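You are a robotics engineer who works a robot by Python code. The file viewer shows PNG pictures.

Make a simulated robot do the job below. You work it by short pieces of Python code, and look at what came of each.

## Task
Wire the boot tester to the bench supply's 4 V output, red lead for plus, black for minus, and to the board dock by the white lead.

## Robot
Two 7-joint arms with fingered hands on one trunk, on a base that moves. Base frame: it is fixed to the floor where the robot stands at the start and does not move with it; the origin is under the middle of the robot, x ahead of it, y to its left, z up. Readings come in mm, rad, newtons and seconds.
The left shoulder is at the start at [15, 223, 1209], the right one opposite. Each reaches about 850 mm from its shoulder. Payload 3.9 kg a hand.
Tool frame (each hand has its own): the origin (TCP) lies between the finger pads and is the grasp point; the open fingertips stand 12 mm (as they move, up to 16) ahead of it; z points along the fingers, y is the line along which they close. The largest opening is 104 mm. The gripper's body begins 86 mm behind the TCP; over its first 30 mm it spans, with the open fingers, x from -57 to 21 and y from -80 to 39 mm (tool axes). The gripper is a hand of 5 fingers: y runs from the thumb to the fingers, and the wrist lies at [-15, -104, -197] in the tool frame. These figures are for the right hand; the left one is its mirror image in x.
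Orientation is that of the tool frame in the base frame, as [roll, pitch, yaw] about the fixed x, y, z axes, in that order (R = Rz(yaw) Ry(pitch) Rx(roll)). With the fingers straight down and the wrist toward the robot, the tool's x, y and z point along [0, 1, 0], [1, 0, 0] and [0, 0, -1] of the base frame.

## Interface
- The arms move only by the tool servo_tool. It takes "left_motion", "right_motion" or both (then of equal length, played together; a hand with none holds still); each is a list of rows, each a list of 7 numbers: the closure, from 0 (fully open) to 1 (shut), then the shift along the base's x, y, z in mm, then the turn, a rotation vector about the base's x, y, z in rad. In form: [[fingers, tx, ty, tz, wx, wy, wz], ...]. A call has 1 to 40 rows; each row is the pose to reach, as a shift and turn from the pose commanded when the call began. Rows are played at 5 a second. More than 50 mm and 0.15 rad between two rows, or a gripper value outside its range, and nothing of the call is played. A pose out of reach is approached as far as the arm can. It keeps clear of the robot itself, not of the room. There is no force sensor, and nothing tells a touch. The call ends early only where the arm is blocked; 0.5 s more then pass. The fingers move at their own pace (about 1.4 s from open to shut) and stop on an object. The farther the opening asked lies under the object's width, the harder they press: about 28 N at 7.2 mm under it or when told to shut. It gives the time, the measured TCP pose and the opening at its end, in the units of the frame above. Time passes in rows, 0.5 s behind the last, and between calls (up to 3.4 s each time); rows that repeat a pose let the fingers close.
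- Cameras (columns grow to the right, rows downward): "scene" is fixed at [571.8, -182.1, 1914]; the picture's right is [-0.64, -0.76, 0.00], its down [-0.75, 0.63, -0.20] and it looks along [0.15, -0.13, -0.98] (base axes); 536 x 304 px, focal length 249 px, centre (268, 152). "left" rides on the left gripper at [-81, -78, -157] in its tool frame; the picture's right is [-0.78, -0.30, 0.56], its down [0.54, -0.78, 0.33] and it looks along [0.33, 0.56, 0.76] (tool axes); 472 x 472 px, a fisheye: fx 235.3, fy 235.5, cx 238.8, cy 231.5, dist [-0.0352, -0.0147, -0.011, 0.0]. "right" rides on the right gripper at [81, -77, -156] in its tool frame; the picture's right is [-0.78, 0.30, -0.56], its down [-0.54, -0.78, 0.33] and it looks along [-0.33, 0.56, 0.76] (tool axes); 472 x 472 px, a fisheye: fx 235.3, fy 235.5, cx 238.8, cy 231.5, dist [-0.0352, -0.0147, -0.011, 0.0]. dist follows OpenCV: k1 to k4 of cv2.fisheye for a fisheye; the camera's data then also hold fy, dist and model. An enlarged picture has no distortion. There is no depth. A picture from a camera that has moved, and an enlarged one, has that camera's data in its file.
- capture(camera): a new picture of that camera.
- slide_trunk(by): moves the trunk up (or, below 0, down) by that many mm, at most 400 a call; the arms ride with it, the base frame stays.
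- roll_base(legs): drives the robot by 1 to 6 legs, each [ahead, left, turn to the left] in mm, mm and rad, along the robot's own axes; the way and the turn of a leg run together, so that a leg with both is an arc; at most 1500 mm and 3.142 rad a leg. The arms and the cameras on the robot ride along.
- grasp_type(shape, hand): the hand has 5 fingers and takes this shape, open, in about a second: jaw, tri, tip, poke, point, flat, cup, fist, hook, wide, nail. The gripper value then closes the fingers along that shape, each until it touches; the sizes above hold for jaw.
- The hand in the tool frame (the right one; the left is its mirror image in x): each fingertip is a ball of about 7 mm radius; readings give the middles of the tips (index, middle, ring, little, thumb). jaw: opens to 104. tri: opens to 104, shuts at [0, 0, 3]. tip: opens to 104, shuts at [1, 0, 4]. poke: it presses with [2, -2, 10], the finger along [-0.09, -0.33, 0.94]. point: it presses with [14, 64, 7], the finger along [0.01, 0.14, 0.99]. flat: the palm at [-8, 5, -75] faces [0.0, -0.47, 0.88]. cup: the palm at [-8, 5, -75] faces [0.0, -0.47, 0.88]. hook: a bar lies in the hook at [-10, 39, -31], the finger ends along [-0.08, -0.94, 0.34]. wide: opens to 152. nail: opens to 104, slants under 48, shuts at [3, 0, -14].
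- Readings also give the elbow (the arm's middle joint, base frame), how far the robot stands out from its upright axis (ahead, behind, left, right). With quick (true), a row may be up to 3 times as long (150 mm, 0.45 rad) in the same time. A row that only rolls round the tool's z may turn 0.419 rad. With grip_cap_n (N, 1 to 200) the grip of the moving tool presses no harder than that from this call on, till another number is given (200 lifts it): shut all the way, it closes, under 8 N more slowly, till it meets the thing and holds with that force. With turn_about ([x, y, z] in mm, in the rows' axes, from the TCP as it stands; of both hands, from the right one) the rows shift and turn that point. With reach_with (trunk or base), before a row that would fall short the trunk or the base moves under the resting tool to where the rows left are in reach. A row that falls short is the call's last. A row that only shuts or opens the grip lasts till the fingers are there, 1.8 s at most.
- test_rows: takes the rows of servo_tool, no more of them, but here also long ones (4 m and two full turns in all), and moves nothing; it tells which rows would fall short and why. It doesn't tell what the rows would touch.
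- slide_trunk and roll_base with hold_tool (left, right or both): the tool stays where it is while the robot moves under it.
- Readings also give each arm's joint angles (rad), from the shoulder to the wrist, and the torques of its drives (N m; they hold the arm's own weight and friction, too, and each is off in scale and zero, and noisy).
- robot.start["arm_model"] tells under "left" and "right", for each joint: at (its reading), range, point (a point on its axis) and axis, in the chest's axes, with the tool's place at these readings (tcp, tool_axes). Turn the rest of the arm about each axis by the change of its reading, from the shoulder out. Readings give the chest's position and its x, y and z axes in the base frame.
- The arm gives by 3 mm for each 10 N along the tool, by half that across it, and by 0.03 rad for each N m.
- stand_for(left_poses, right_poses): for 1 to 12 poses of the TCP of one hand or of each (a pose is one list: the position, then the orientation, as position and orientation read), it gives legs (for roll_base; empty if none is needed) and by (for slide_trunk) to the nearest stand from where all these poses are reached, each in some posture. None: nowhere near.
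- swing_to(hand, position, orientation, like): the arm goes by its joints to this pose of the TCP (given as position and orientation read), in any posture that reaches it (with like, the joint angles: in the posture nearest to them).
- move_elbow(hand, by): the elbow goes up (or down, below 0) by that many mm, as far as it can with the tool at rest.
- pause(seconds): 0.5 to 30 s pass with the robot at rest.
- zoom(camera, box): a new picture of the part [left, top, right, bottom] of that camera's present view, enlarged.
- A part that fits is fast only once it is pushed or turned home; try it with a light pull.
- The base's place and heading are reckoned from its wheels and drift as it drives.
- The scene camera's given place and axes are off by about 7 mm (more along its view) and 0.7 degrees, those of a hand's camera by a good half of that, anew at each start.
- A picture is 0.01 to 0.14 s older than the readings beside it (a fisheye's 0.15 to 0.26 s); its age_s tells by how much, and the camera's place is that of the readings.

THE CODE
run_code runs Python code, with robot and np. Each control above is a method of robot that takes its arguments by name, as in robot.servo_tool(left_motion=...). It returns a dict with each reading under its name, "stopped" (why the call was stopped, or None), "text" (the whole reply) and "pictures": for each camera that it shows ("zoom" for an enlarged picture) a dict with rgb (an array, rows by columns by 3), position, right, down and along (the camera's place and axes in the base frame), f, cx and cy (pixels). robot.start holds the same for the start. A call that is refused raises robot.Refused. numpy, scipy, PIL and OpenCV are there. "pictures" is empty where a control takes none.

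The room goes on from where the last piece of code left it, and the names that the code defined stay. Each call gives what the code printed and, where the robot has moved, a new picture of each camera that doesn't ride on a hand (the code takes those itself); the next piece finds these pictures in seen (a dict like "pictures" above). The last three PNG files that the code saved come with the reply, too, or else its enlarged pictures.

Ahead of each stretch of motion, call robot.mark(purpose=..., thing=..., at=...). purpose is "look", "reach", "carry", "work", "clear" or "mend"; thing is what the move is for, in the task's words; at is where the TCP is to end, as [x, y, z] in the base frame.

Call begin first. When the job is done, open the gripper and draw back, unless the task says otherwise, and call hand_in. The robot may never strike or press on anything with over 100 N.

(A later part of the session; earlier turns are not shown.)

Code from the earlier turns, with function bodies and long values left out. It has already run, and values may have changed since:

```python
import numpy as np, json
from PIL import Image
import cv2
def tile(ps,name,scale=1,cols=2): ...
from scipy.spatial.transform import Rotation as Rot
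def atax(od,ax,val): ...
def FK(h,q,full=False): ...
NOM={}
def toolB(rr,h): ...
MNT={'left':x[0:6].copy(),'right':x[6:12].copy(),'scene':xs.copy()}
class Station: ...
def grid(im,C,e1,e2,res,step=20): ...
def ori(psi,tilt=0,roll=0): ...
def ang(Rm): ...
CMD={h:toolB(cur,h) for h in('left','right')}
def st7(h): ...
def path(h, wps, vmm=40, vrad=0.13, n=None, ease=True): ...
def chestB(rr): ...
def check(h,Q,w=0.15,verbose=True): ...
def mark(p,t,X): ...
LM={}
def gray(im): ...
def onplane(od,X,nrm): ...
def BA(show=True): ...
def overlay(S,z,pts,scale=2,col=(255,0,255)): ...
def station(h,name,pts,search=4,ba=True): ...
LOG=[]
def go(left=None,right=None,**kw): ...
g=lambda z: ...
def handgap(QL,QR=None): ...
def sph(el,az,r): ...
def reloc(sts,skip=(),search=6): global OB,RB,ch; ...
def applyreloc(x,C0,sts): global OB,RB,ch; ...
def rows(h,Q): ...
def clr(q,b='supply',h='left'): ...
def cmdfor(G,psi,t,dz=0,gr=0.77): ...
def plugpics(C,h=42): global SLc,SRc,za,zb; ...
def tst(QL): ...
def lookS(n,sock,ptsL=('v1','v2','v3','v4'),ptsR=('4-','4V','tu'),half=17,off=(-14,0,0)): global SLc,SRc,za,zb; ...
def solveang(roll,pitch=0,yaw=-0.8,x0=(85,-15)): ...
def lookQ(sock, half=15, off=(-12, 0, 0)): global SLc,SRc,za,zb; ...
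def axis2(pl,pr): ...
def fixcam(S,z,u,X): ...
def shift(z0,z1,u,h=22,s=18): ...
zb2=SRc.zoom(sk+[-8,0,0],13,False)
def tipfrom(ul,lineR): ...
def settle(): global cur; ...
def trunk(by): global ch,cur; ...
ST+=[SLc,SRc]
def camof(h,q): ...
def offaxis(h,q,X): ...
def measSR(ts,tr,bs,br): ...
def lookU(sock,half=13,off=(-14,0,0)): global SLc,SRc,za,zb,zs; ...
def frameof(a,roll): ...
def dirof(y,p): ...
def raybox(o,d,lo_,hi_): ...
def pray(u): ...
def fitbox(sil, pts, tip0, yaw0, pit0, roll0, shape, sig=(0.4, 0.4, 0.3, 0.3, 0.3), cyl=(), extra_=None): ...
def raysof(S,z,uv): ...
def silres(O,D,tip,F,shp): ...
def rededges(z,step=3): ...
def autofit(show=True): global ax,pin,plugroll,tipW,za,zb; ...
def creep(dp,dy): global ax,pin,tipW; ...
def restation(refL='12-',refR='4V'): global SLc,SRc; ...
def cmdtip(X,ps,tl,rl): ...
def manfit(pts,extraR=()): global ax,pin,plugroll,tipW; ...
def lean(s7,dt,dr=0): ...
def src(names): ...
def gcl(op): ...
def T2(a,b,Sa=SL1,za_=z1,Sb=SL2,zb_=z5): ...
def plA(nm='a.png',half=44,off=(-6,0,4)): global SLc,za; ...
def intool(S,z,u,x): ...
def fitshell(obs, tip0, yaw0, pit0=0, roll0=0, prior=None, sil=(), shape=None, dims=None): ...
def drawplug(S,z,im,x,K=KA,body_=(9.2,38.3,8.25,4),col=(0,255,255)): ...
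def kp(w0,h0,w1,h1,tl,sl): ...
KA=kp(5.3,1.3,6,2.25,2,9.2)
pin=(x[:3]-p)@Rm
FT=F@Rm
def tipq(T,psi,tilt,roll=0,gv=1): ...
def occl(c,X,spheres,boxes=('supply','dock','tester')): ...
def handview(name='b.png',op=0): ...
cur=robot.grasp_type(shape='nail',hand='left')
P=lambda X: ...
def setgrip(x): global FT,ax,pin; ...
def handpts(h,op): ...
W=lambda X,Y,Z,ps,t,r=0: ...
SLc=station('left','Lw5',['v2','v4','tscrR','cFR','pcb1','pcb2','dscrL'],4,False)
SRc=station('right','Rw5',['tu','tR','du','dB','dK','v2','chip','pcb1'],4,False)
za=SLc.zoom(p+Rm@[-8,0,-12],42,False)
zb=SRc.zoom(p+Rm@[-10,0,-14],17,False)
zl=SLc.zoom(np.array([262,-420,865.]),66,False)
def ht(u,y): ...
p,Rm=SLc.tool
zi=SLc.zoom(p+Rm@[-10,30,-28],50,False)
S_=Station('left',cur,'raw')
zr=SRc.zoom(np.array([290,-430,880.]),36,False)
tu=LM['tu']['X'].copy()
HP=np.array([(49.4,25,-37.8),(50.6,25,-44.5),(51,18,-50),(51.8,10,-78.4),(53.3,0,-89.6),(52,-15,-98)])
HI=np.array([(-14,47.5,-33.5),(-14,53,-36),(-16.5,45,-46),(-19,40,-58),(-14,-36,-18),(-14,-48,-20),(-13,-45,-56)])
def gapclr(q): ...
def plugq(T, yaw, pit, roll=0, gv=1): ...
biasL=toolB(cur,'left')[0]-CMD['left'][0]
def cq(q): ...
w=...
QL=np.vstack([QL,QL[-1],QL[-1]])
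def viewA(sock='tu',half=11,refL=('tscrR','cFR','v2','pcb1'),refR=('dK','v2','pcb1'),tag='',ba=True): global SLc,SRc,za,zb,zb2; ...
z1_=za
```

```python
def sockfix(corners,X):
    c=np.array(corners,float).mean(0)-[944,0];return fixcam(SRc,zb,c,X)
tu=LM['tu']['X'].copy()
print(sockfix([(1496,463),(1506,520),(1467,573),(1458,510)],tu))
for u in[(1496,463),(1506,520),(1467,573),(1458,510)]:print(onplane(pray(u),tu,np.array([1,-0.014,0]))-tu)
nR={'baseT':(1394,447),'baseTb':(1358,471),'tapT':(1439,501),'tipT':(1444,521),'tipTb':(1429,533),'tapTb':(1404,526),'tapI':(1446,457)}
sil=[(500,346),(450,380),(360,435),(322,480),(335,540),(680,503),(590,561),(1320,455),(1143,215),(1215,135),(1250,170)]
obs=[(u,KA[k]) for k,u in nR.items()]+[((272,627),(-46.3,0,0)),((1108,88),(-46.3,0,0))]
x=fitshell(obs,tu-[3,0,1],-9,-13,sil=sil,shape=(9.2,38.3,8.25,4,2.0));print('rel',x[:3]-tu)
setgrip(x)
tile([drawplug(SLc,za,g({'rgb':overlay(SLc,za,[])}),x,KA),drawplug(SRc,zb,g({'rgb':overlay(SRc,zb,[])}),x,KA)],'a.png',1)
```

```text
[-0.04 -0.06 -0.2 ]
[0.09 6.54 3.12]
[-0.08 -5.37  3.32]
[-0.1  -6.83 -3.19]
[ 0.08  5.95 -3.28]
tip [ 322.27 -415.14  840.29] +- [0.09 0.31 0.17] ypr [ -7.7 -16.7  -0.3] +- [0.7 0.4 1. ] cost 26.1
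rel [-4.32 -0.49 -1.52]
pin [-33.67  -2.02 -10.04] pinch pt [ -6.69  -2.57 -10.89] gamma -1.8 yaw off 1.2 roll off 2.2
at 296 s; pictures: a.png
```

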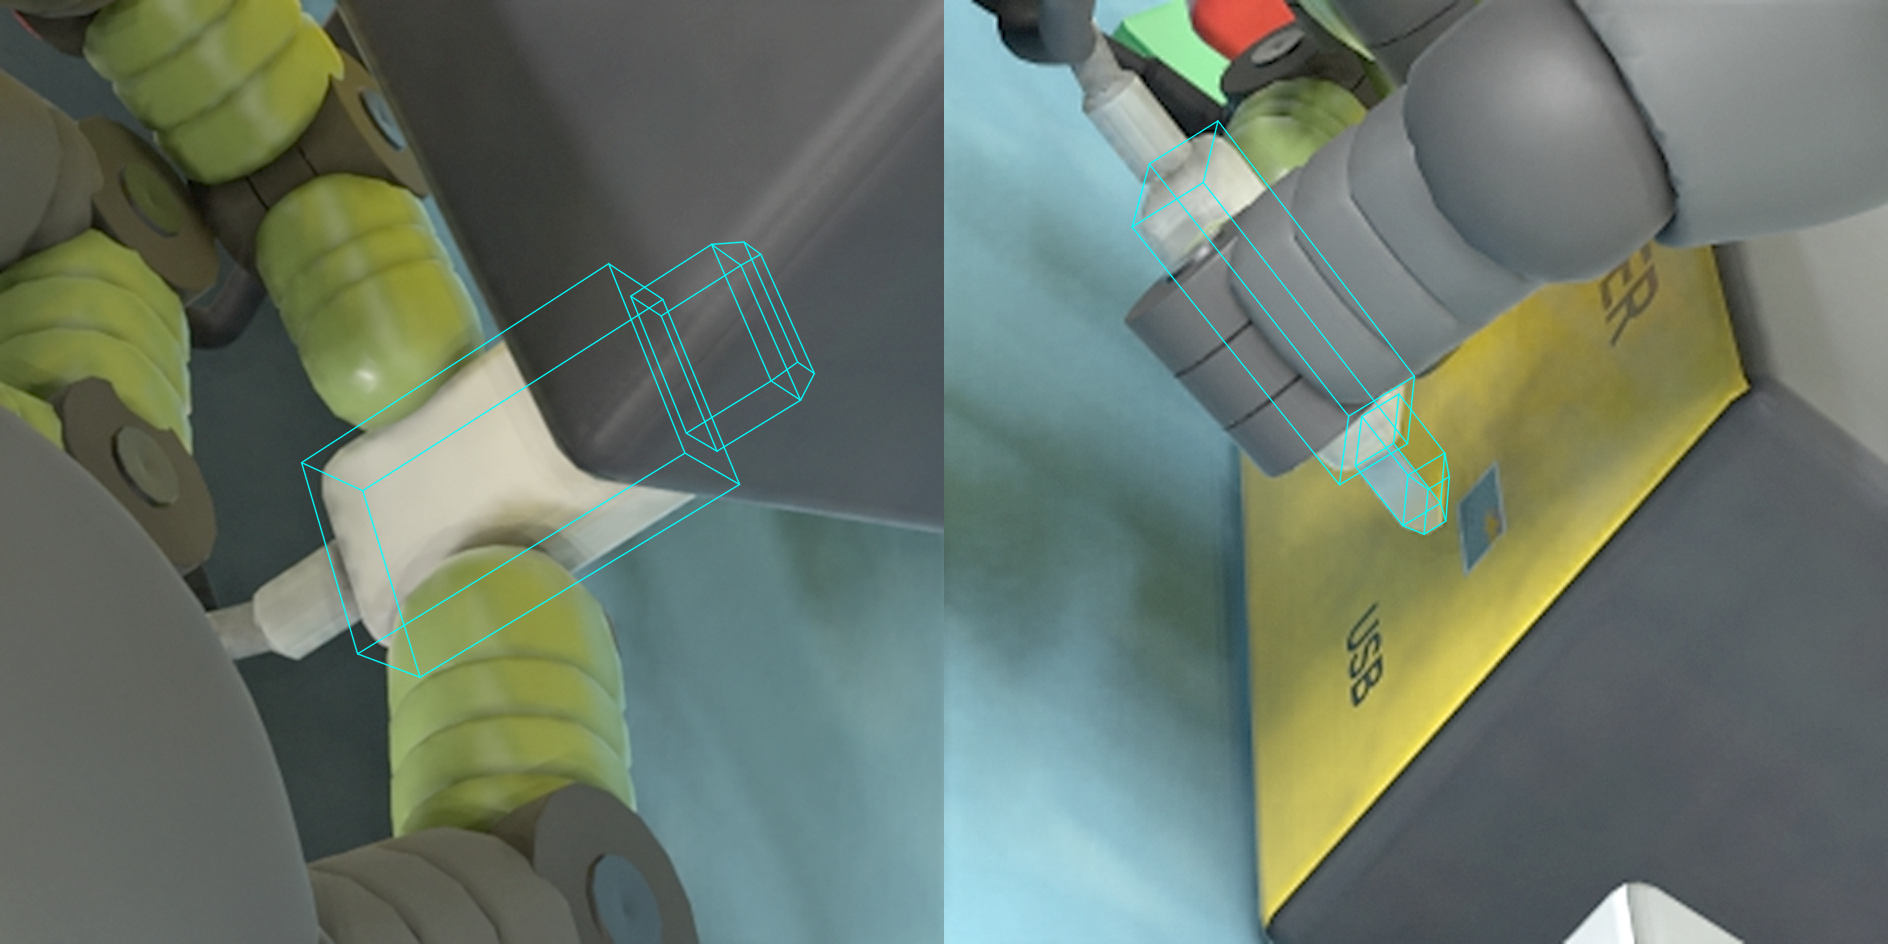

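```python
biasL=SLc.tool[0]-CMD['left'][0];dang=ang(SLc.tool[1])-st7('left')[3:6];print(biasL,dang)
def cq(q): return np.r_[q[:3]-biasL,q[3:6]-dang,q[6]]
for d,yw,pt in((-0.8,-7,-11),(2,-5.5,-8),(5,-3,-5.5),(9.2,-1.5,-3.3)):
    q=plugq(tu+[d,0,0],yw,pt,0);print(d,q,gapclr(q))
q1=plugq(tu+[-2.8,0,-0.2],-7.4,-14,0);q2=plugq(tu+[-0.9,0.1,0.5],-7,-11,0)
QL=np.array([cq(q1),cq(q2),cq(q2),cq(q2),cq(q2)]);print(tst(QL))
mark('work','white lead USB-A plug into the tester',QL[-1])
go(left=QL)
viewA(tag='w7',half=9)
```

```text
[0.94 0.69 0.49] [ 0.1   0.27 -0.06]
-0.8 [ 291.66 -407.3   837.39   81.43    9.25   -2.02    1.  ] (np.float64(1.6), np.float64(8.7))
2 [ 294.55 -408.22  835.57   83.03    6.25   -2.1     1.  ] (np.float64(1.0), np.float64(8.9))
5 [ 297.61 -409.73  834.08   85.63    3.75   -2.16    1.  ] (np.float64(0.8), np.float64(7.0))
9.2 [ 302.02 -410.63  832.77   87.21    1.55   -2.21    1.  ] (np.float64(0.7), np.float64(5.5))
every row is in reach
left at [ 291.54 -408.74  838.5 ] ang [81.31  9.17 -2.13] err [ 0.92 -0.85  1.1 ] open 12.1 q [ 0.72  0.01 -0.62  1.03 -0.26 -1.9   1.63] elb [   6. -412. 1031.]
right at [ 338.63 -643.08  889.  ] ang [ 72.28  -7.94 -29.93] err [-1.37 -1.08 -3.  ] open 103.9 q [ 0.41  0.21 -0.27  1.4  -1.91  0.96  1.98] elb [ -18. -920.  978.]
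t 297.4 stopped None chest [-231.35 -656.48 1265.7 ] tipsL [[-4.1, 12.5, -14.2], [-4.3, -14.4, -14.4]]
tau [19.91, -0.48, 1.0, 2.22, -0.7, -0.51, 0.0]
Lw7 matched ['pcb1', 'pcb2', 'tscrR']
Rw7 matched ['v2', 'v4', 'pcb1', 'pcb2', 'du', 'dB', 'dK']
n [ 1.32 -1.07  0.47  0.36  0.59 -0.62] [ 0.75  0.31  1.24 -1.04  1.58  0.  ] pred tip rel [-0.87 -1.51  1.2 ]
at 297 s; pictures: scene, a.png, b.png
```

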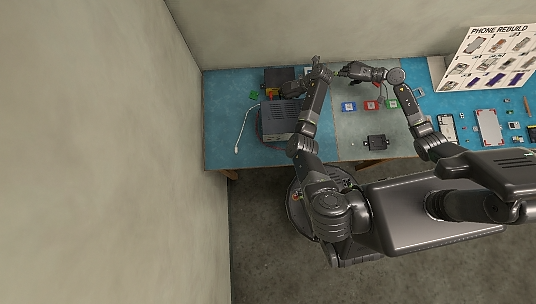

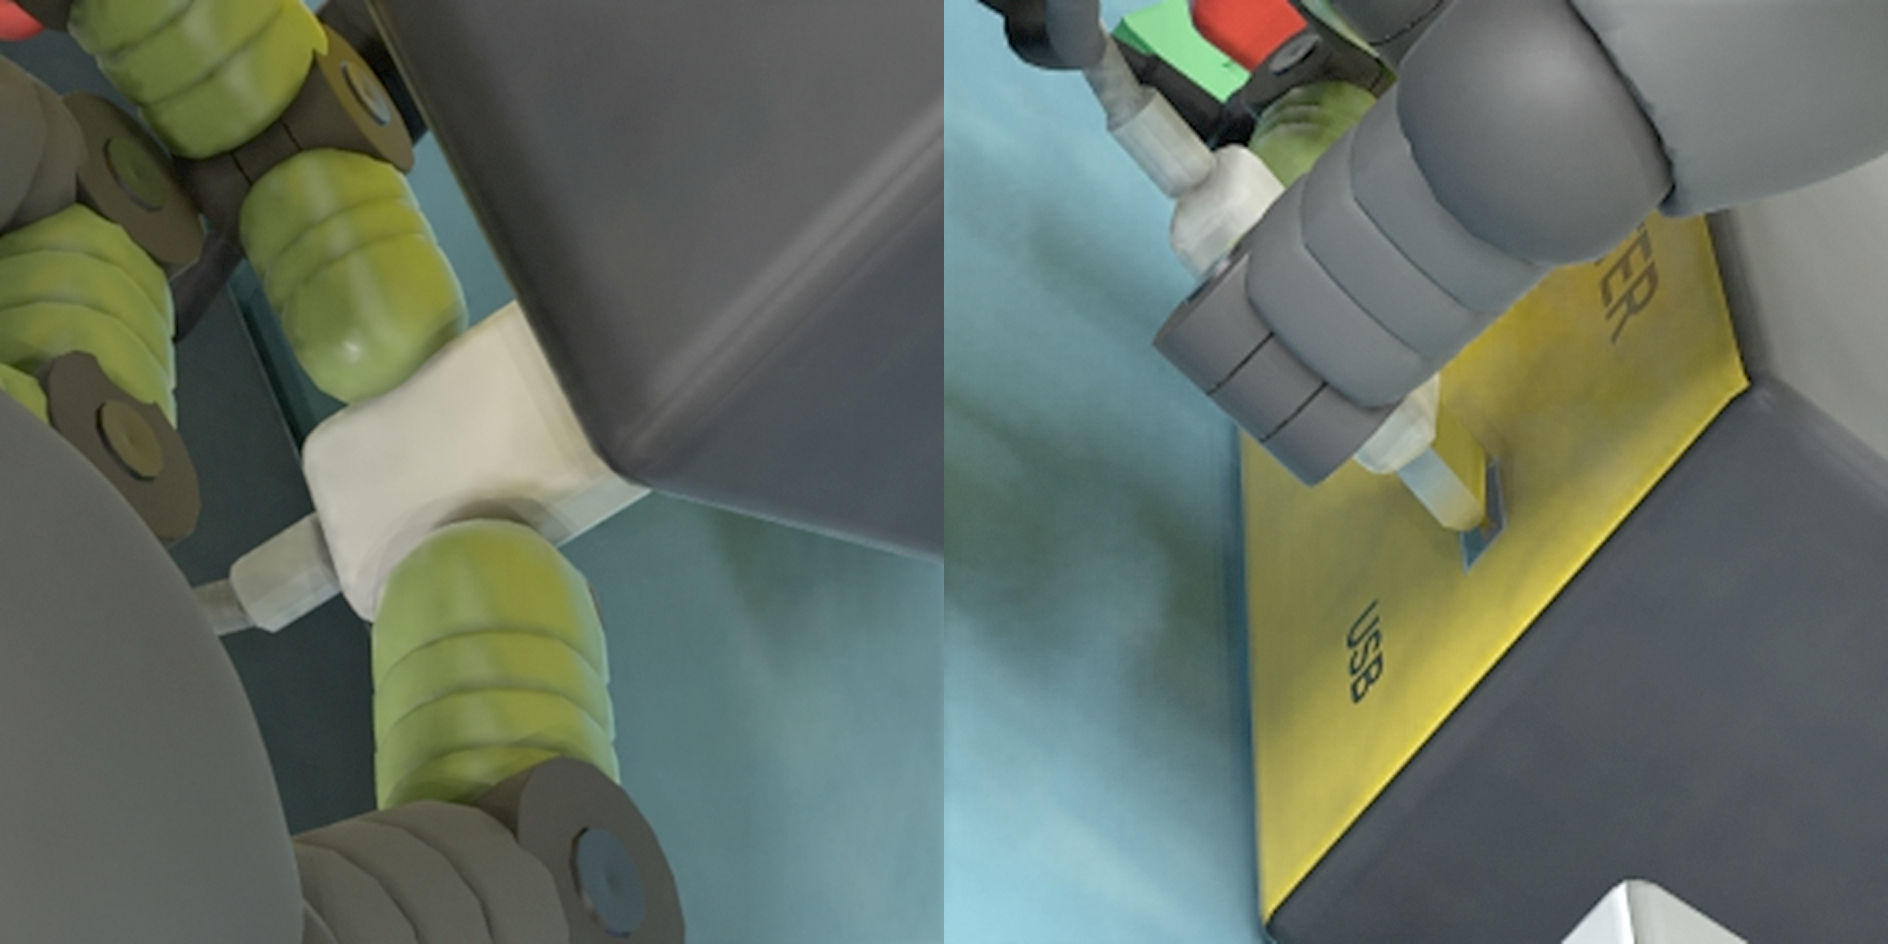

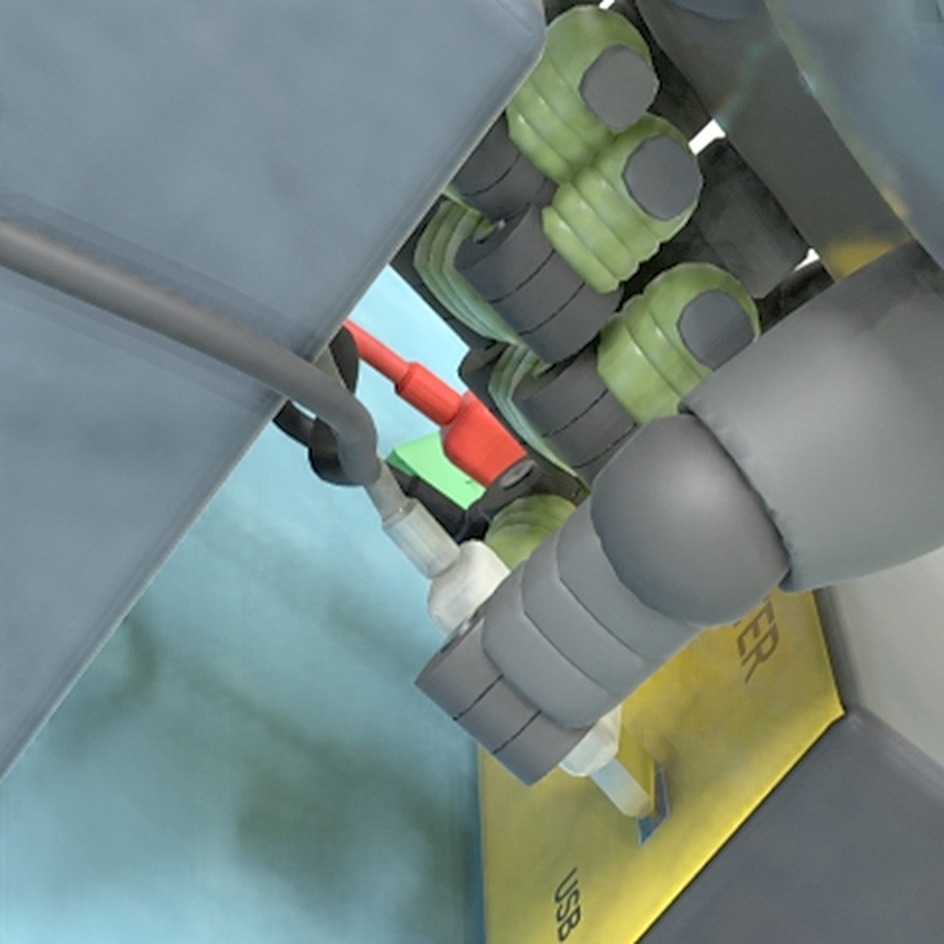

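```python
def crop(z,c,h=110,k=4,x=None,S=None,K=None,body_=None,off=944):
    # c: centre in a.png pixels; returns the enlarged crop and a map back to a.png pixels
    c=np.array(c,float)-[off,0];M=np.array([[2*k,0,-(c[0]-h)*k+k-0.5],[0,2*k,-(c[1]-h)*k+k-0.5]])
    im=cv2.warpAffine(g(z),M,(2*h*k,2*h*k),flags=cv2.INTER_CUBIC)
    if x is not None:
        zz_=dict(z);zz_['f']=z['f']*k;zz_['cx']=(z['cx']-(c[0]-h)/2)*k;zz_['cy']=(z['cy']-(c[1]-h)/2)*k
        im=drawplug(S,zz_,im,x,K or KA,*( [body_] if body_ else []))
    return im,(lambda u,v:(u/k+c[0]-h+off,v/k+c[1]-h))
print(sockfix([(1495,460),(1506,517),(1467,570),(1457.5,507)],tu))
p,Rm=SLc.tool;Fw=FT@Rm.T
xp=np.r_[p+Rm@pin,np.arctan2(Fw[0,1],Fw[0,0]),np.arcsin(Fw[0,2]),np.arcsin(Fw[1,2])]
im,bk=crop(zb,(1440,480));im2,_=crop(zb,(1440,480),x=xp,S=SRc)
tile([im,im2],'b.png',1)
```

```text
[ 0.07 -0.09 -0.17]
at 297 s; pictures: b.png
```

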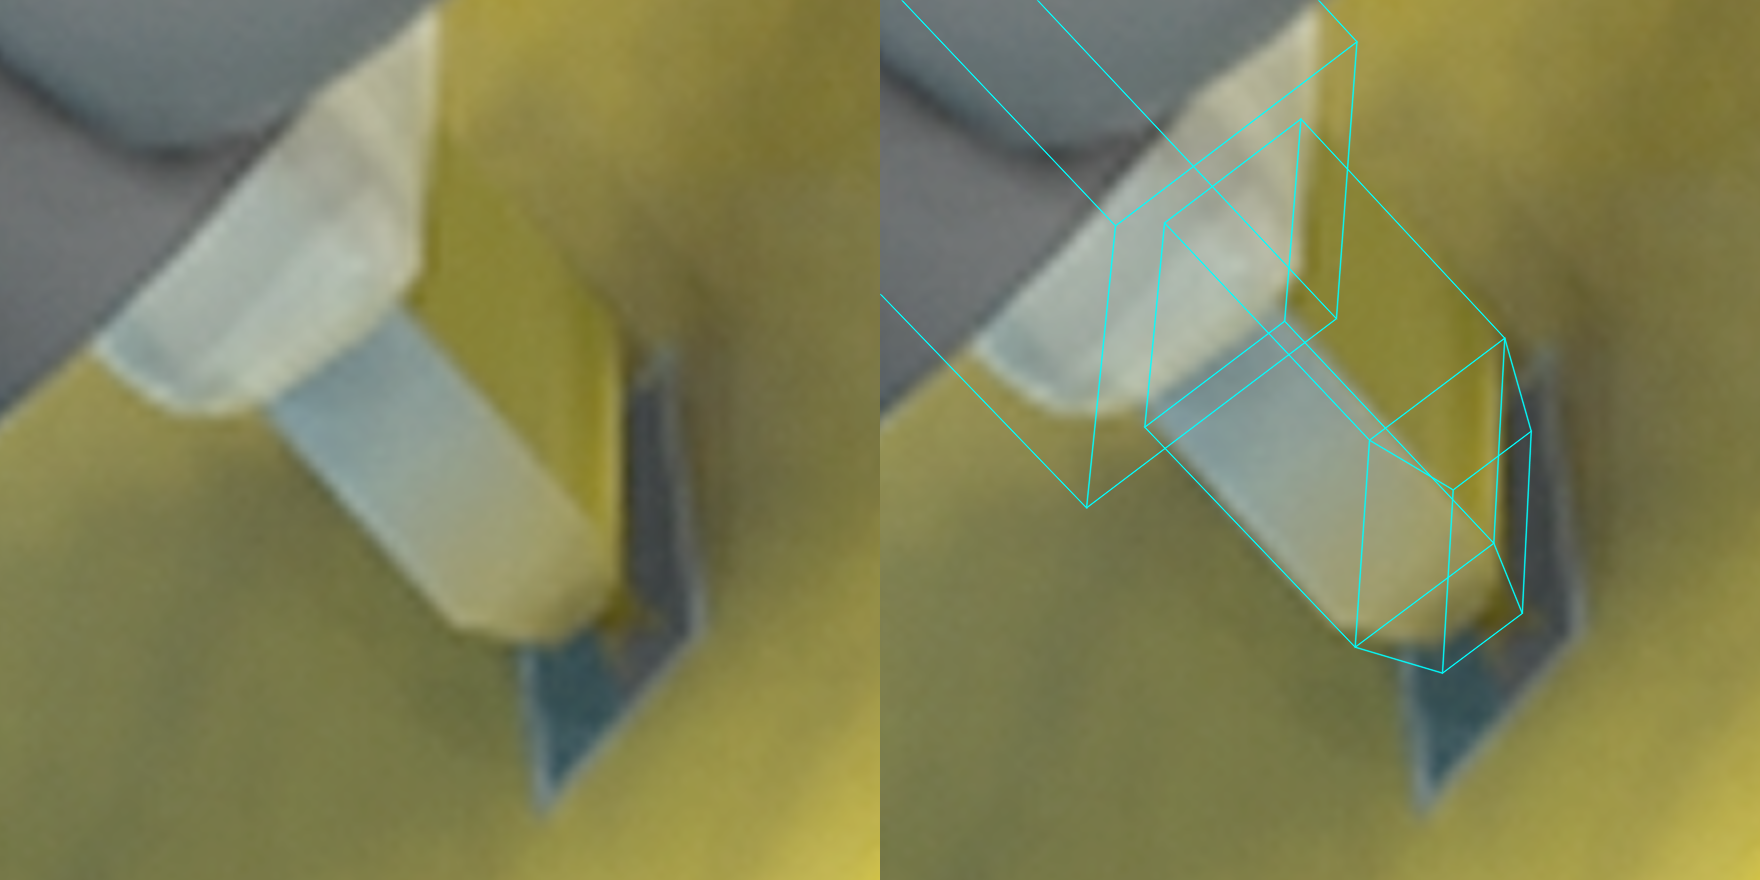

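```python
print(sockfix([bk(670,345),bk(547,818)],tu))
nR={'baseT':bk(402,300),'baseTb':bk(262,407),'tapT':bk(614,550),'tipT':bk(614,595),'tipTb':bk(545,643),'tapTb':bk(455,628),'tapI':bk(622,335)}
sil=[(512,302),(460,335),(345,408),(303,455),(316,512),(640,497),(570,538),bk(100,352),(1170,235),(1237,146),(1275,180)]
obs=[(u,KA[k]) for k,u in nR.items()]+[((247,600),(-46.3,0,0)),((1133,110),(-46.3,0,0))]
x=fitshell(obs,tu-[1,0,-1],-7,-11,sil=sil,shape=(9.2,38.3,8.25,4,2.0));print('rel',x[:3]-tu)
setgrip(x)
im2,_=crop(zb,(1440,480),x=x,S=SRc)
# where the tester's corner is in the left picture, against the model
print([ (n,SLc.px(za,LM[n]['X']).round(1)*2) for n in('cFR',)])
tile([drawplug(SLc,za,g({'rgb':overlay(SLc,za,[np.r_[LM['cFR']['X'],0.3]])}),x,KA),im2],'b.png',1)
```

```text
[-0.14  0.09  0.09]
tip [ 325.69 -413.85  842.31] +- [0.09 0.3  0.16] ypr [ -7.  -13.3   1.1] +- [0.6 0.3 0.9] cost 23.9
rel [-0.9   0.79  0.5 ]
pin [-33.49   0.25  -9.26] pinch pt [ -6.56  -0.3  -11.25] gamma -4.2 yaw off 1.2 roll off 1.3
[('cFR', array([629.6, 488.8]))]
at 297 s; pictures: b.png
```

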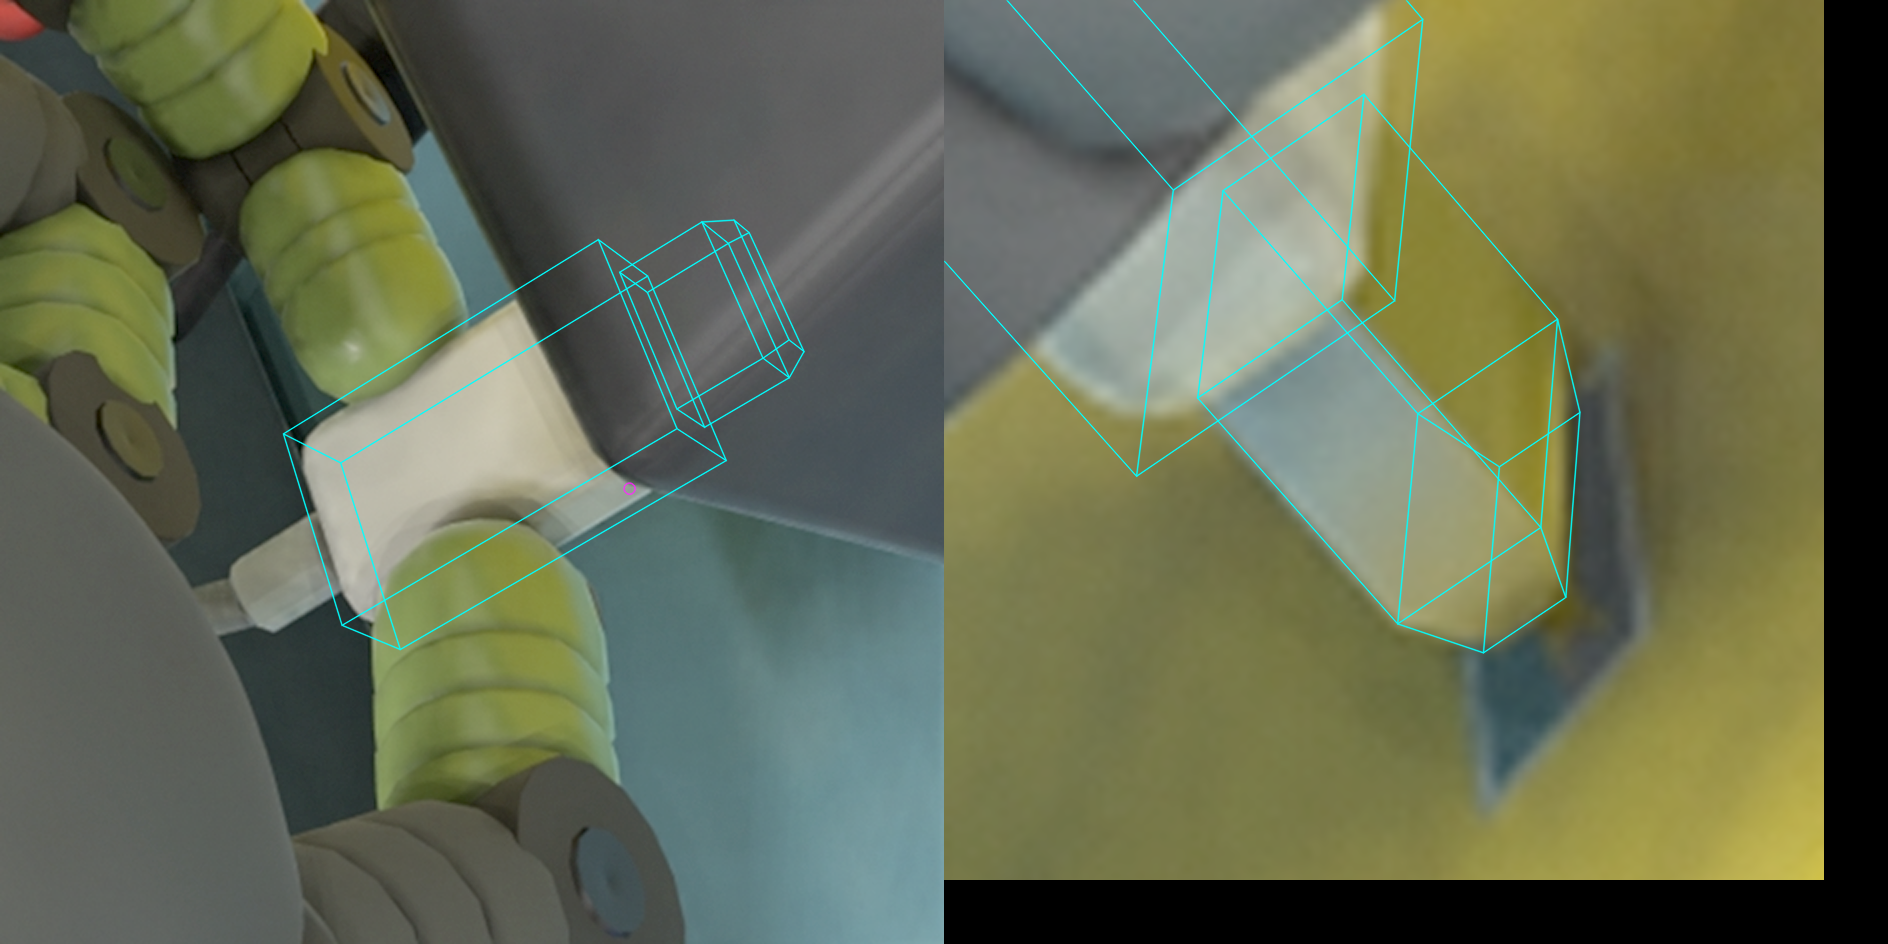

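```python
S5=[S for S in ST if S.name=='Lw5'][0]
def edgepts(z,a,b,n=12,w=6):
    im=gray(np.asarray(z['rgb'])).astype(np.float32);a=np.array(a)/2.;b=np.array(b)/2.;d=(b-a)/np.linalg.norm(b-a);nn=np.array([-d[1],d[0]]);out=[]
    for t in np.linspace(0,1,n):
        c=a+(b-a)*t;s=np.arange(-w,w+.01,.1);P_=c+s[:,None]*nn-0.5
        v=sum(cv2.remap(im,(P_[:,0]+k*d[0]).astype(np.float32)[None],(P_[:,1]+k*d[1]).astype(np.float32)[None],cv2.INTER_CUBIC)[0] for k in(-2,0,2))
        gr=np.abs(np.gradient(cv2.GaussianBlur(v[None],(0,0),5)[0]));out.append(c+s[gr.argmax()]*nn)
    return np.array(out)
def vedge(S,z,a,b):
    o=[]
    for u in edgepts(z,a,b):
        p_,d=S.ray(z,*u);dd=d[:2]/np.linalg.norm(d[:2]);c=np.array([329.3,-437.7])-p_[:2];o.append(dd[0]*c[1]-dd[1]*c[0])
    return np.round(o,2),dd.round(2)
def tedge(S,z,a,b):
    o=[]
    for u in edgepts(z,a,b):
        p_,d=S.ray(z,*u);e=np.array([0.014,1,0]);n=np.cross(d,e);n/=np.linalg.norm(n);o.append((np.array([329.7,-414.7,877.2])-p_)@n)
    return np.round(o,2)
print('w5',vedge(S5,zl,(800,205),(930,214)),tedge(S5,zl,(640,42),(735,170)))
print('w7',vedge(SLc,za,(690,499),(920,556)),tedge(SLc,za,(450,175),(575,410)))
```

```text
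Traceback (most recent call last):
  File "code215", line 20, in <module>
    print('w5',vedge(S5,zl,(800,205),(930,214)),tedge(S5,zl,(640,42),(735,170)))
               ~~~~~^^^^^^^^^^^^^^^^^^^^^^^^^^^
  File "code215", line 12, in vedge
    for u in edgepts(z,a,b):
             ~~~~~~~^^^^^^^
  File "code215", line 8, in edgepts
    gr=np.abs(np.gradient(cv2.GaussianBlur(v[None],(0,0),5)[0]));out.append(c+s[gr.argmax()]*nn)
                                                                              ~^^^^^^^^^^^^^
IndexError: index 438 is out of bounds for axis 0 with size 121
at 297 s; pictures: none, as the robot has not moved
```

```python
def edgepts(z,a,b,n=8,w=6):
    im=np.asarray(z['rgb']).astype(np.float32).mean(2);a=np.array(a)/2.;b=np.array(b)/2.;d=(b-a)/np.linalg.norm(b-a);nn=np.array([-d[1],d[0]]);out=[]
    for t in np.linspace(0,1,n):
        c=a+(b-a)*t;s=np.arange(-w,w+.01,.1);P_=c+s[:,None]*nn-0.5
        v=sum(cv2.remap(im,(P_[:,0]+k*d[0]).astype(np.float32)[None],(P_[:,1]+k*d[1]).astype(np.float32)[None],cv2.INTER_CUBIC)[0] for k in(-2,0,2))
        gr=np.abs(np.gradient(cv2.GaussianBlur(v[None],(0,0),5)[0]));out.append(c+s[gr.argmax()]*nn)
    return np.array(out)
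print('w5',vedge(S5,zl,(800,205),(930,214)),tedge(S5,zl,(640,42),(735,170)))
print('w7',vedge(SLc,za,(690,499),(920,556)),tedge(SLc,za,(450,175),(575,410)))
```

```text
w5 (array([-3.27, -3.22, -3.22, -3.23, -3.17, -3.18, -3.18, -3.19]), array([-0.72,  0.7 ])) [2.47 2.48 2.49 2.53 2.57 2.58 2.61 2.65]
w7 (array([-3.69, -3.66, -3.66, -3.65, -3.65, -3.65, -3.64, -3.08]), array([-0.63,  0.77])) [2.54 2.53 2.53 2.43 2.56 2.57 2.58 2.57]
at 297 s; pictures: none, as the robot has not moved
```

```python
def rawtool(S,z,u,zt):
    o,d=S.ray(z,u[0]/2,u[1]/2);t,M=S.pose();dc=d@M   # in the camera's axes
    Mn=NOM['left'][1]@Rot.from_rotvec(MNT['left'][3:]).as_matrix();on=NOM['left'][0]+NOM['left'][1]@MNT['left'][:3]
    return atax((on,Mn@dc),2,zt).round(2)
for nm,u5,u7,zt in(('thumb disc',(612,888),(610,875),-18),('relief end',(280,600),(247,600),-12),('rear corner',(327,455),(303,455),-15),('index disc',(388,95),(365,92),-17)):
    print(nm,rawtool(S5,z1_,u5,zt),rawtool(SLc,za,u7,zt))
for S in ST[-6:]:
    if S.cam=='left':
        t,M=S.pose();Mn=NOM['left'][1]@Rot.from_rotvec(MNT['left'][3:]).as_matrix();on=NOM['left'][0]+NOM['left'][1]@MNT['left'][:3]
        Rv=M@Mn.T;pv=t-Rv@on;print(S.name,'tool by vision - reading',(pv-S.tool[0]).round(2),(ang(Rv)-ang(S.tool[1])).round(2),S.tool[0])
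print(CMD['left'][0])
```

```text
thumb disc [ -7.43 -35.38 -18.  ] [ -9.1 -35.5 -18. ]
relief end [ 14.98  -1.63 -12.  ] [ 15.89  -1.51 -12.  ]
rear corner [  5.46   5.16 -15.  ] [  5.6    4.85 -15.  ]
index disc [-10.5   28.56 -17.  ] [-10.49  28.36 -17.  ]
Lw5 tool by vision - reading [ 2.8  -1.33 -0.31] [-0.07 -0.08  0.04] [ 315.71 -394.34  883.3 ]
Lw6 tool by vision - reading [ 1.08 -1.19 -1.05] [ 0.05 -0.02 -0.03] [ 287.94 -407.42  839.3 ]
Lw7 tool by vision - reading [ 1.65  0.83 -0.31] [-0.05 -0.1   0.03] [ 291.54 -408.74  838.5 ]
[ 290.61 -407.89  837.4 ]
at 297 s; pictures: none, as the robot has not moved
```

```python
def bycmd(x):
    # tie the fitted plug pose to the commanded tool pose
    global pinC,FTC
    p,Rm=CMD['left'];F=frameof(dirof(x[3],x[4]),x[5]);pinC=(x[:3]-p)@Rm;FTC=F@Rm
def cmdq(T,yaw,pit,roll=0,gv=1):
    Fw=frameof(dirof(np.radians(yaw),np.radians(pit)),np.radians(roll));Rm=Fw.T@FTC
    return np.r_[np.array(T,float)-Rm@pinC,ang(Rm),gv]
bycmd(x);biasL=np.array([1.0,0,0.8])
st=[(-0.2,0.05,0.15,-6.8,-12.5),(1.0,0,0,-6.2,-11.3),(2.2,-0.05,-0.15,-5.6,-10),(3.5,-0.1,-0.2,-4.8,-8.8)]
QL=np.array([cmdq(tu+s[:3],s[3],s[4],0.5) for s in st]);print(QL,[gapclr(np.r_[q[:3]+biasL,q[3:]]) for q in QL]);QL=np.vstack([QL,QL[-1],QL[-1]])
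mark('work','white lead USB-A plug into the tester',QL[-1])
go(left=QL,grip_cap_n=11)
viewA(tag='w8',half=9)
p,Rm=CMD['left'];Fw=FTC@Rm.T
xp=np.r_[p+Rm@pinC,np.arctan2(Fw[0,1],Fw[0,0]),np.arcsin(Fw[0,2]),np.arcsin(Fw[1,2])]
im,bk=crop(zb,(1450,490));im2,_=crop(zb,(1450,490),x=xp,S=SRc)
tile([im,im2],'c.png',1)
```

```text
[[ 291.35 -408.88  836.51   81.66    8.12   -1.44    1.  ]
 [ 292.62 -409.31  835.62   82.29    6.92   -1.47    1.  ]
 [ 293.91 -409.74  834.67   82.92    5.62   -1.51    1.  ]
 [ 295.3  -410.29  833.89   83.76    4.42   -1.54    1.  ]] [(np.float64(1.2), np.float64(8.8)), (np.float64(1.1), np.float64(8.8)), (np.float64(0.9), np.float64(6.3)), (np.float64(0.8), np.float64(6.4))]
left at [ 295.05 -409.12  836.6 ] ang [83.69  5.22 -1.52] err [-0.24  1.17  2.71] open 12.2 q [ 0.7   0.01 -0.6   1.05 -0.27 -1.88  1.69] elb [   2. -411. 1029.]
right at [ 338.49 -643.06  889.1 ] ang [ 72.28  -7.94 -29.93] err [-1.51 -1.06 -2.9 ] open 103.9 q [ 0.41  0.21 -0.27  1.4  -1.91  0.96  1.98] elb [ -18. -916.  978.]
t 298.7 stopped None chest [-231.65 -656.58 1265.7 ] tipsL [[-4.1, 12.5, -14.2], [-2.6, -15.4, -15.6]]
tau [17.32, -0.38, 1.02, 2.42, -0.3, -0.12, 0.34]
Lw8 matched ['pcb1', 'pcb2', 'tscrR']
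Rw8 matched ['v2', 'v4', 'pcb1', 'pcb2', 'du', 'dB', 'dK']
n [ 1.23 -0.68  0.56  0.34  0.73 -0.35] [ 0.71  0.25  1.1  -0.86  1.51 -0.13] pred tip rel [2.57 1.86 1.08]
at 299 s; pictures: scene, a.png, b.png, c.png
```

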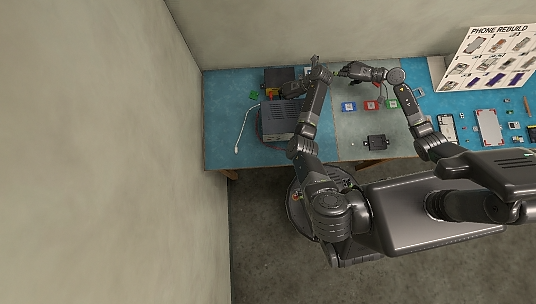

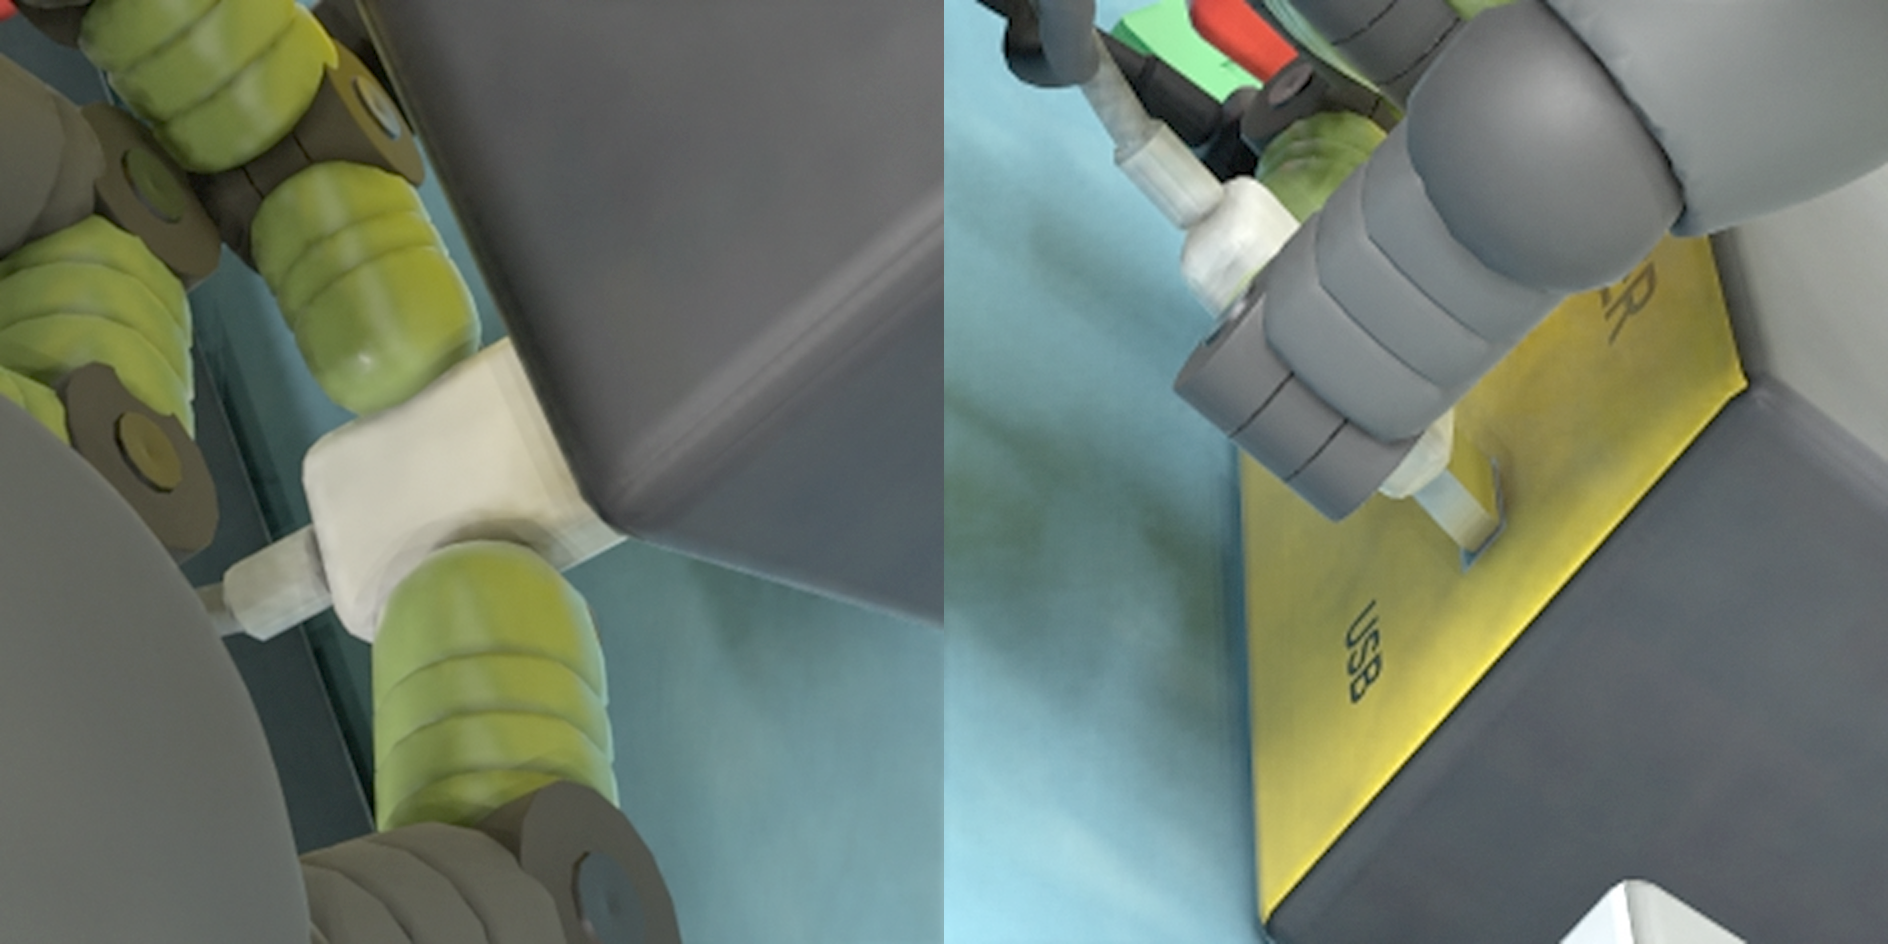

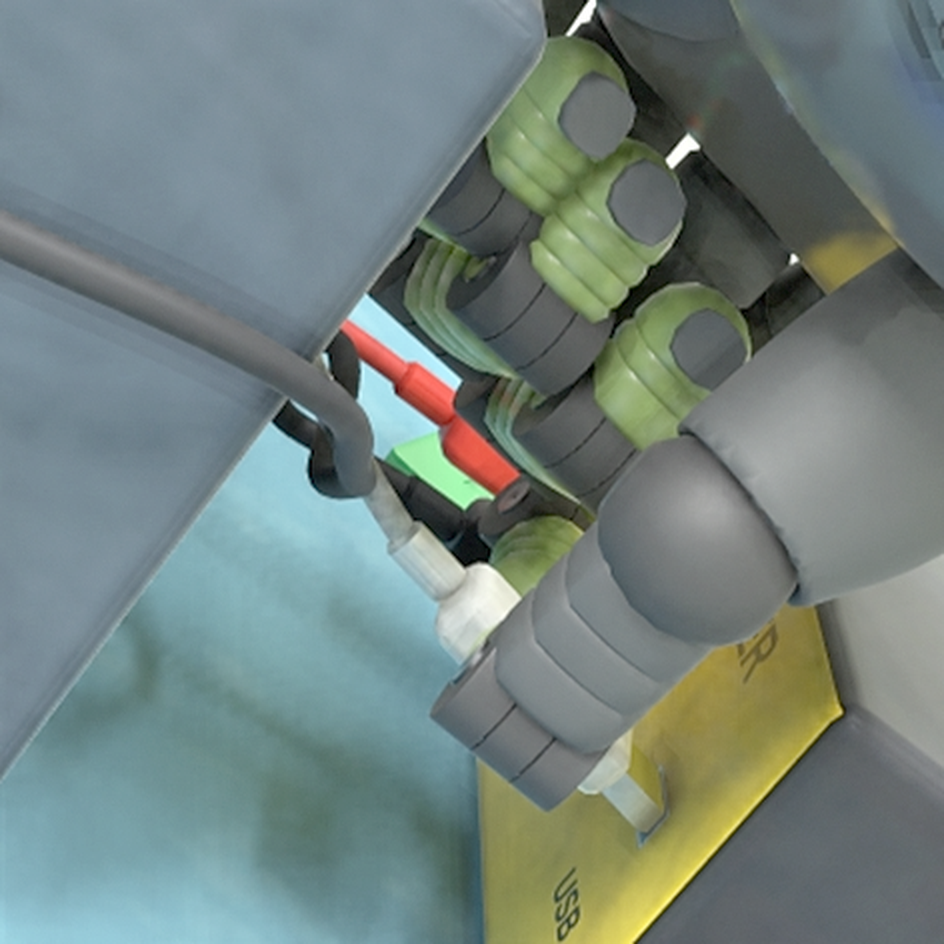

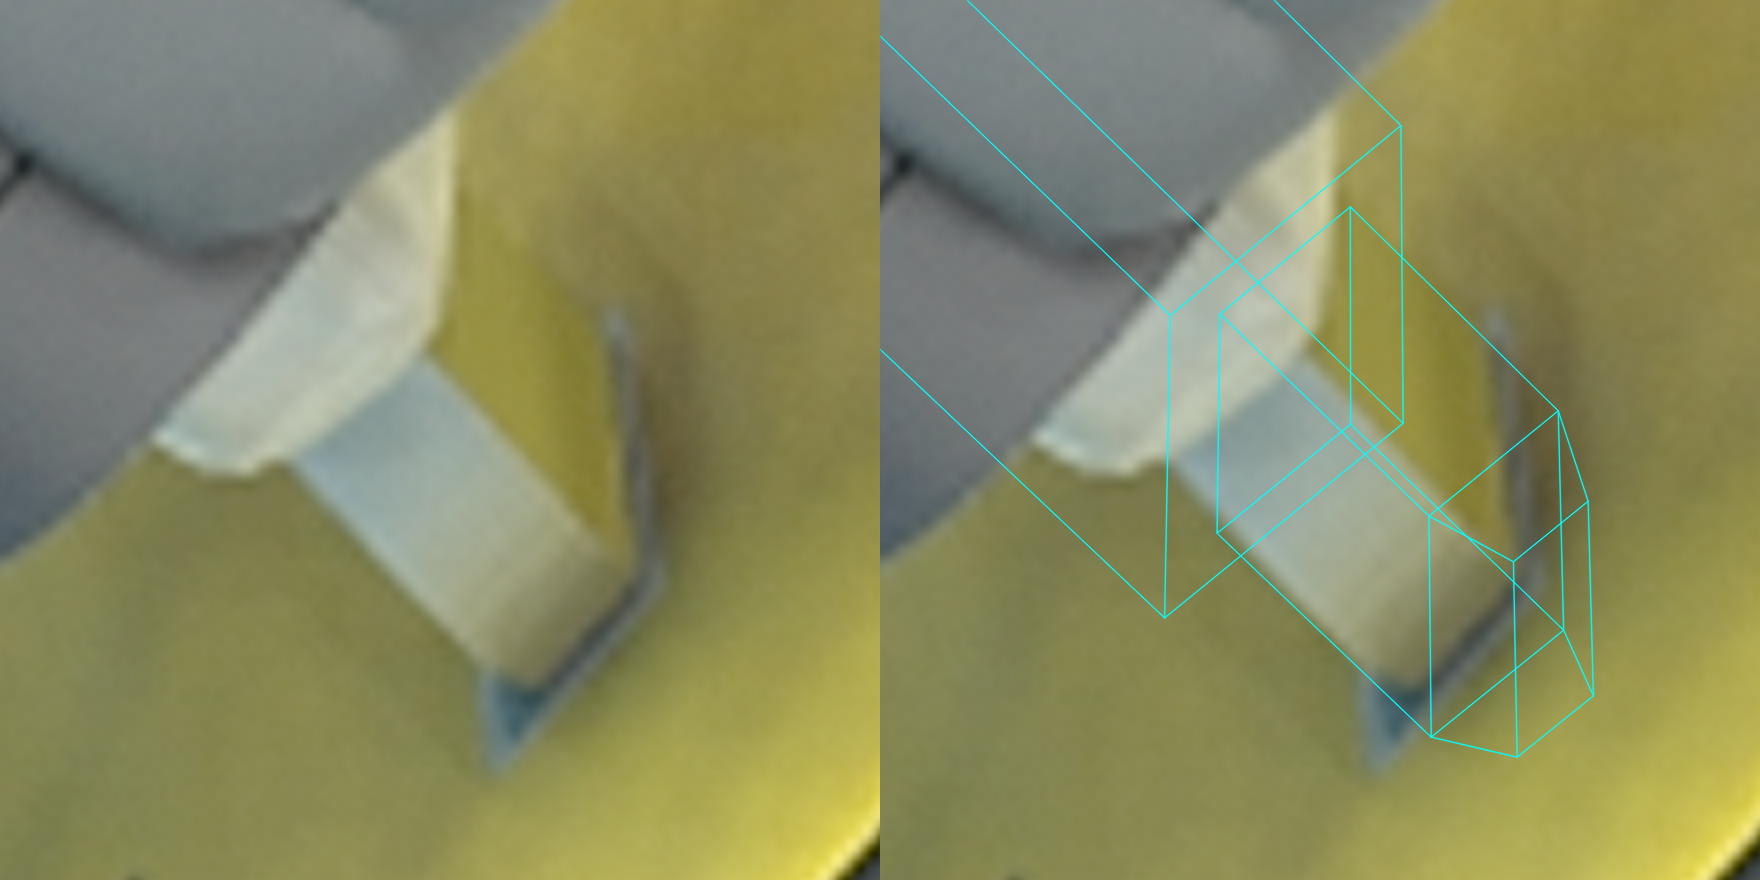

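```python
def wrench(r0,r1,P=None):
    q=np.array(r1['left_joint angles']);c=chestB(r1);p,R_,pts,axs=FK('left',q,True);pts=c[0]+pts@c[1].T;axs=axs@c[1].T
    p,Rm=toolB(r1,'left');P=p+Rm@(np.array([-6,-1,-12.]) if P is None else P)
    J=np.cross(axs,P-pts)/1000;dt=np.array(r1['left_joint torques'])-np.array(r0['left_joint torques']);w=1/np.array([1,1,.6,.5,.1,.1,.1])
    Fh=np.linalg.lstsq(J*w[:,None],-dt*w,rcond=None)[0];return Fh.round(1),(dt+J@Fh).round(2)
for P in(None,np.array([-6,40,-22.]),np.array([50,25,-40.]),np.array([-33,0,-10.])):print(P,wrench(LOG[-2],LOG[-1],P))
print(sockfix([bk(612,305),bk(492,775)],tu))
nR={'baseT':bk(427,352),'baseTb':bk(288,462)}
sil=[(508,338),(460,366),(345,423),(303,470),(316,525),(620,541),(575,565),bk(155,440),(1181,265),(1245,177),(1283,210)]
obs=[(u,KA[k]) for k,u in nR.items()]+[((240,606),(-46.3,0,0)),((1140,143),(-46.3,0,0))]
e1,e2=pray(bk(610,560)),pray(bk(470,655))
def onedge(x,F):
    o=[]
    for (o_,d),P in((e1,(0,-6,2.25)),(e2,(0,-6,-2.25))):
        n=np.cross(d,F[0]);o.append((x[:3]+np.array(P)@F-o_)@n/np.linalg.norm(n)/0.15)
    return o
x=fitshell(obs,tu+[2,0,0],-6,-10,sil=sil,shape=(9.2,38.3,8.25,4,2.0),prior=onedge);print('rel',x[:3]-tu)
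print('near side meets the face at',onplane(pray(bk(637,578)),tu,np.array([1,-0.014,0]))-tu,onplane(pray(bk(535,688)),tu,np.array([1,-0.014,0]))-tu)
setgrip(x)
```

```text
None (array([-1.6,  0.7,  3.3]), array([-1.52,  0.54,  0.19,  0.68,  0.03, -0.03,  0.33]))
[ -6.  40. -22.] (array([-1.3,  0.3,  2.8]), array([-1.63,  0.39,  0.1 ,  0.64,  0.02,  0.03,  0.39]))
[ 50.  25. -40.] (array([-0.8,  0.7,  3.4]), array([-1.25,  0.57,  0.14,  0.69, -0.06,  0.01,  0.26]))
[-33.   0. -10.] (array([-1.9,  0.6,  3. ]), array([-1.69,  0.45,  0.17,  0.66,  0.07, -0.03,  0.37]))
[ 0.22 -0.04  0.13]
tip [ 327.91 -415.72  842.18] +- [0.12 0.34 0.24] ypr [ -7.6 -11.6  -1.7] +- [0.7 0.5 1.3] cost 12.6
rel [ 1.32 -1.07  0.36]
near side meets the face at [-0.08 -5.82  2.79] [-0.08 -5.55 -1.32]
pin [-32.73  -2.79  -8.66] pinch pt [ -5.91  -2.07 -11.67] gamma -6.4 yaw off -1.5 roll off 3.1
at 299 s; pictures: none, as the robot has not moved
```

```python
s0=st7('left');b=np.array([299.6,-410.9,832.9,85.5,4.6,-1.3,1])
QL=np.array([s0+(b-s0)*u for u in(0.33,0.66,1,1,1)])
mark('work','white lead USB-A plug into the tester',QL[-1])
go(left=QL,grip_cap_n=14)
viewA(tag='w9',half=9)
im,bk=crop(zb,(1450,490));tile([im],'c.png',1,1);print(wrench(LOG[-3],LOG[-1]))
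```

```text
left at [ 296.79 -409.96  833.3 ] ang [85.31  4.99 -1.4 ] err [-2.81  0.94  0.4 ] open 12.1 q [ 0.72 -0.01 -0.59  1.   -0.28 -1.87  1.72] elb [   9. -415. 1029.]
right at [ 338.56 -642.64  889.1 ] ang [ 72.37  -8.01 -29.93] err [-1.44 -0.64 -2.9 ] open 103.9 q [ 0.41  0.21 -0.27  1.4  -1.91  0.96  1.98] elb [ -15. -916.  981.]
t 299.8 stopped None chest [-233.55 -656.37 1266.1 ] tipsL [[-5.2, 13.0, -14.2], [-3.0, -13.7, -15.4]]
tau [20.81, -0.91, 0.91, 2.69, -0.83, 0.74, 0.14]
Lw9 matched ['pcb1', 'pcb2', 'tscrR']
Rw9 matched ['v2', 'v4', 'pcb1', 'pcb2', 'du', 'dB', 'dK']
n [ 0.7  -0.61 -0.11  0.2   0.34 -0.47] [ 0.75  0.3   0.91 -0.83  1.38  0.09] pred tip rel [ 3.37 -0.96 -2.64]
(array([-5.9,  0.1,  2.2]), array([-0.39, -0.17, -0.12,  0.07, -0.02,  0.  , -0.02]))
at 300 s; pictures: scene, a.png, b.png, c.png
```

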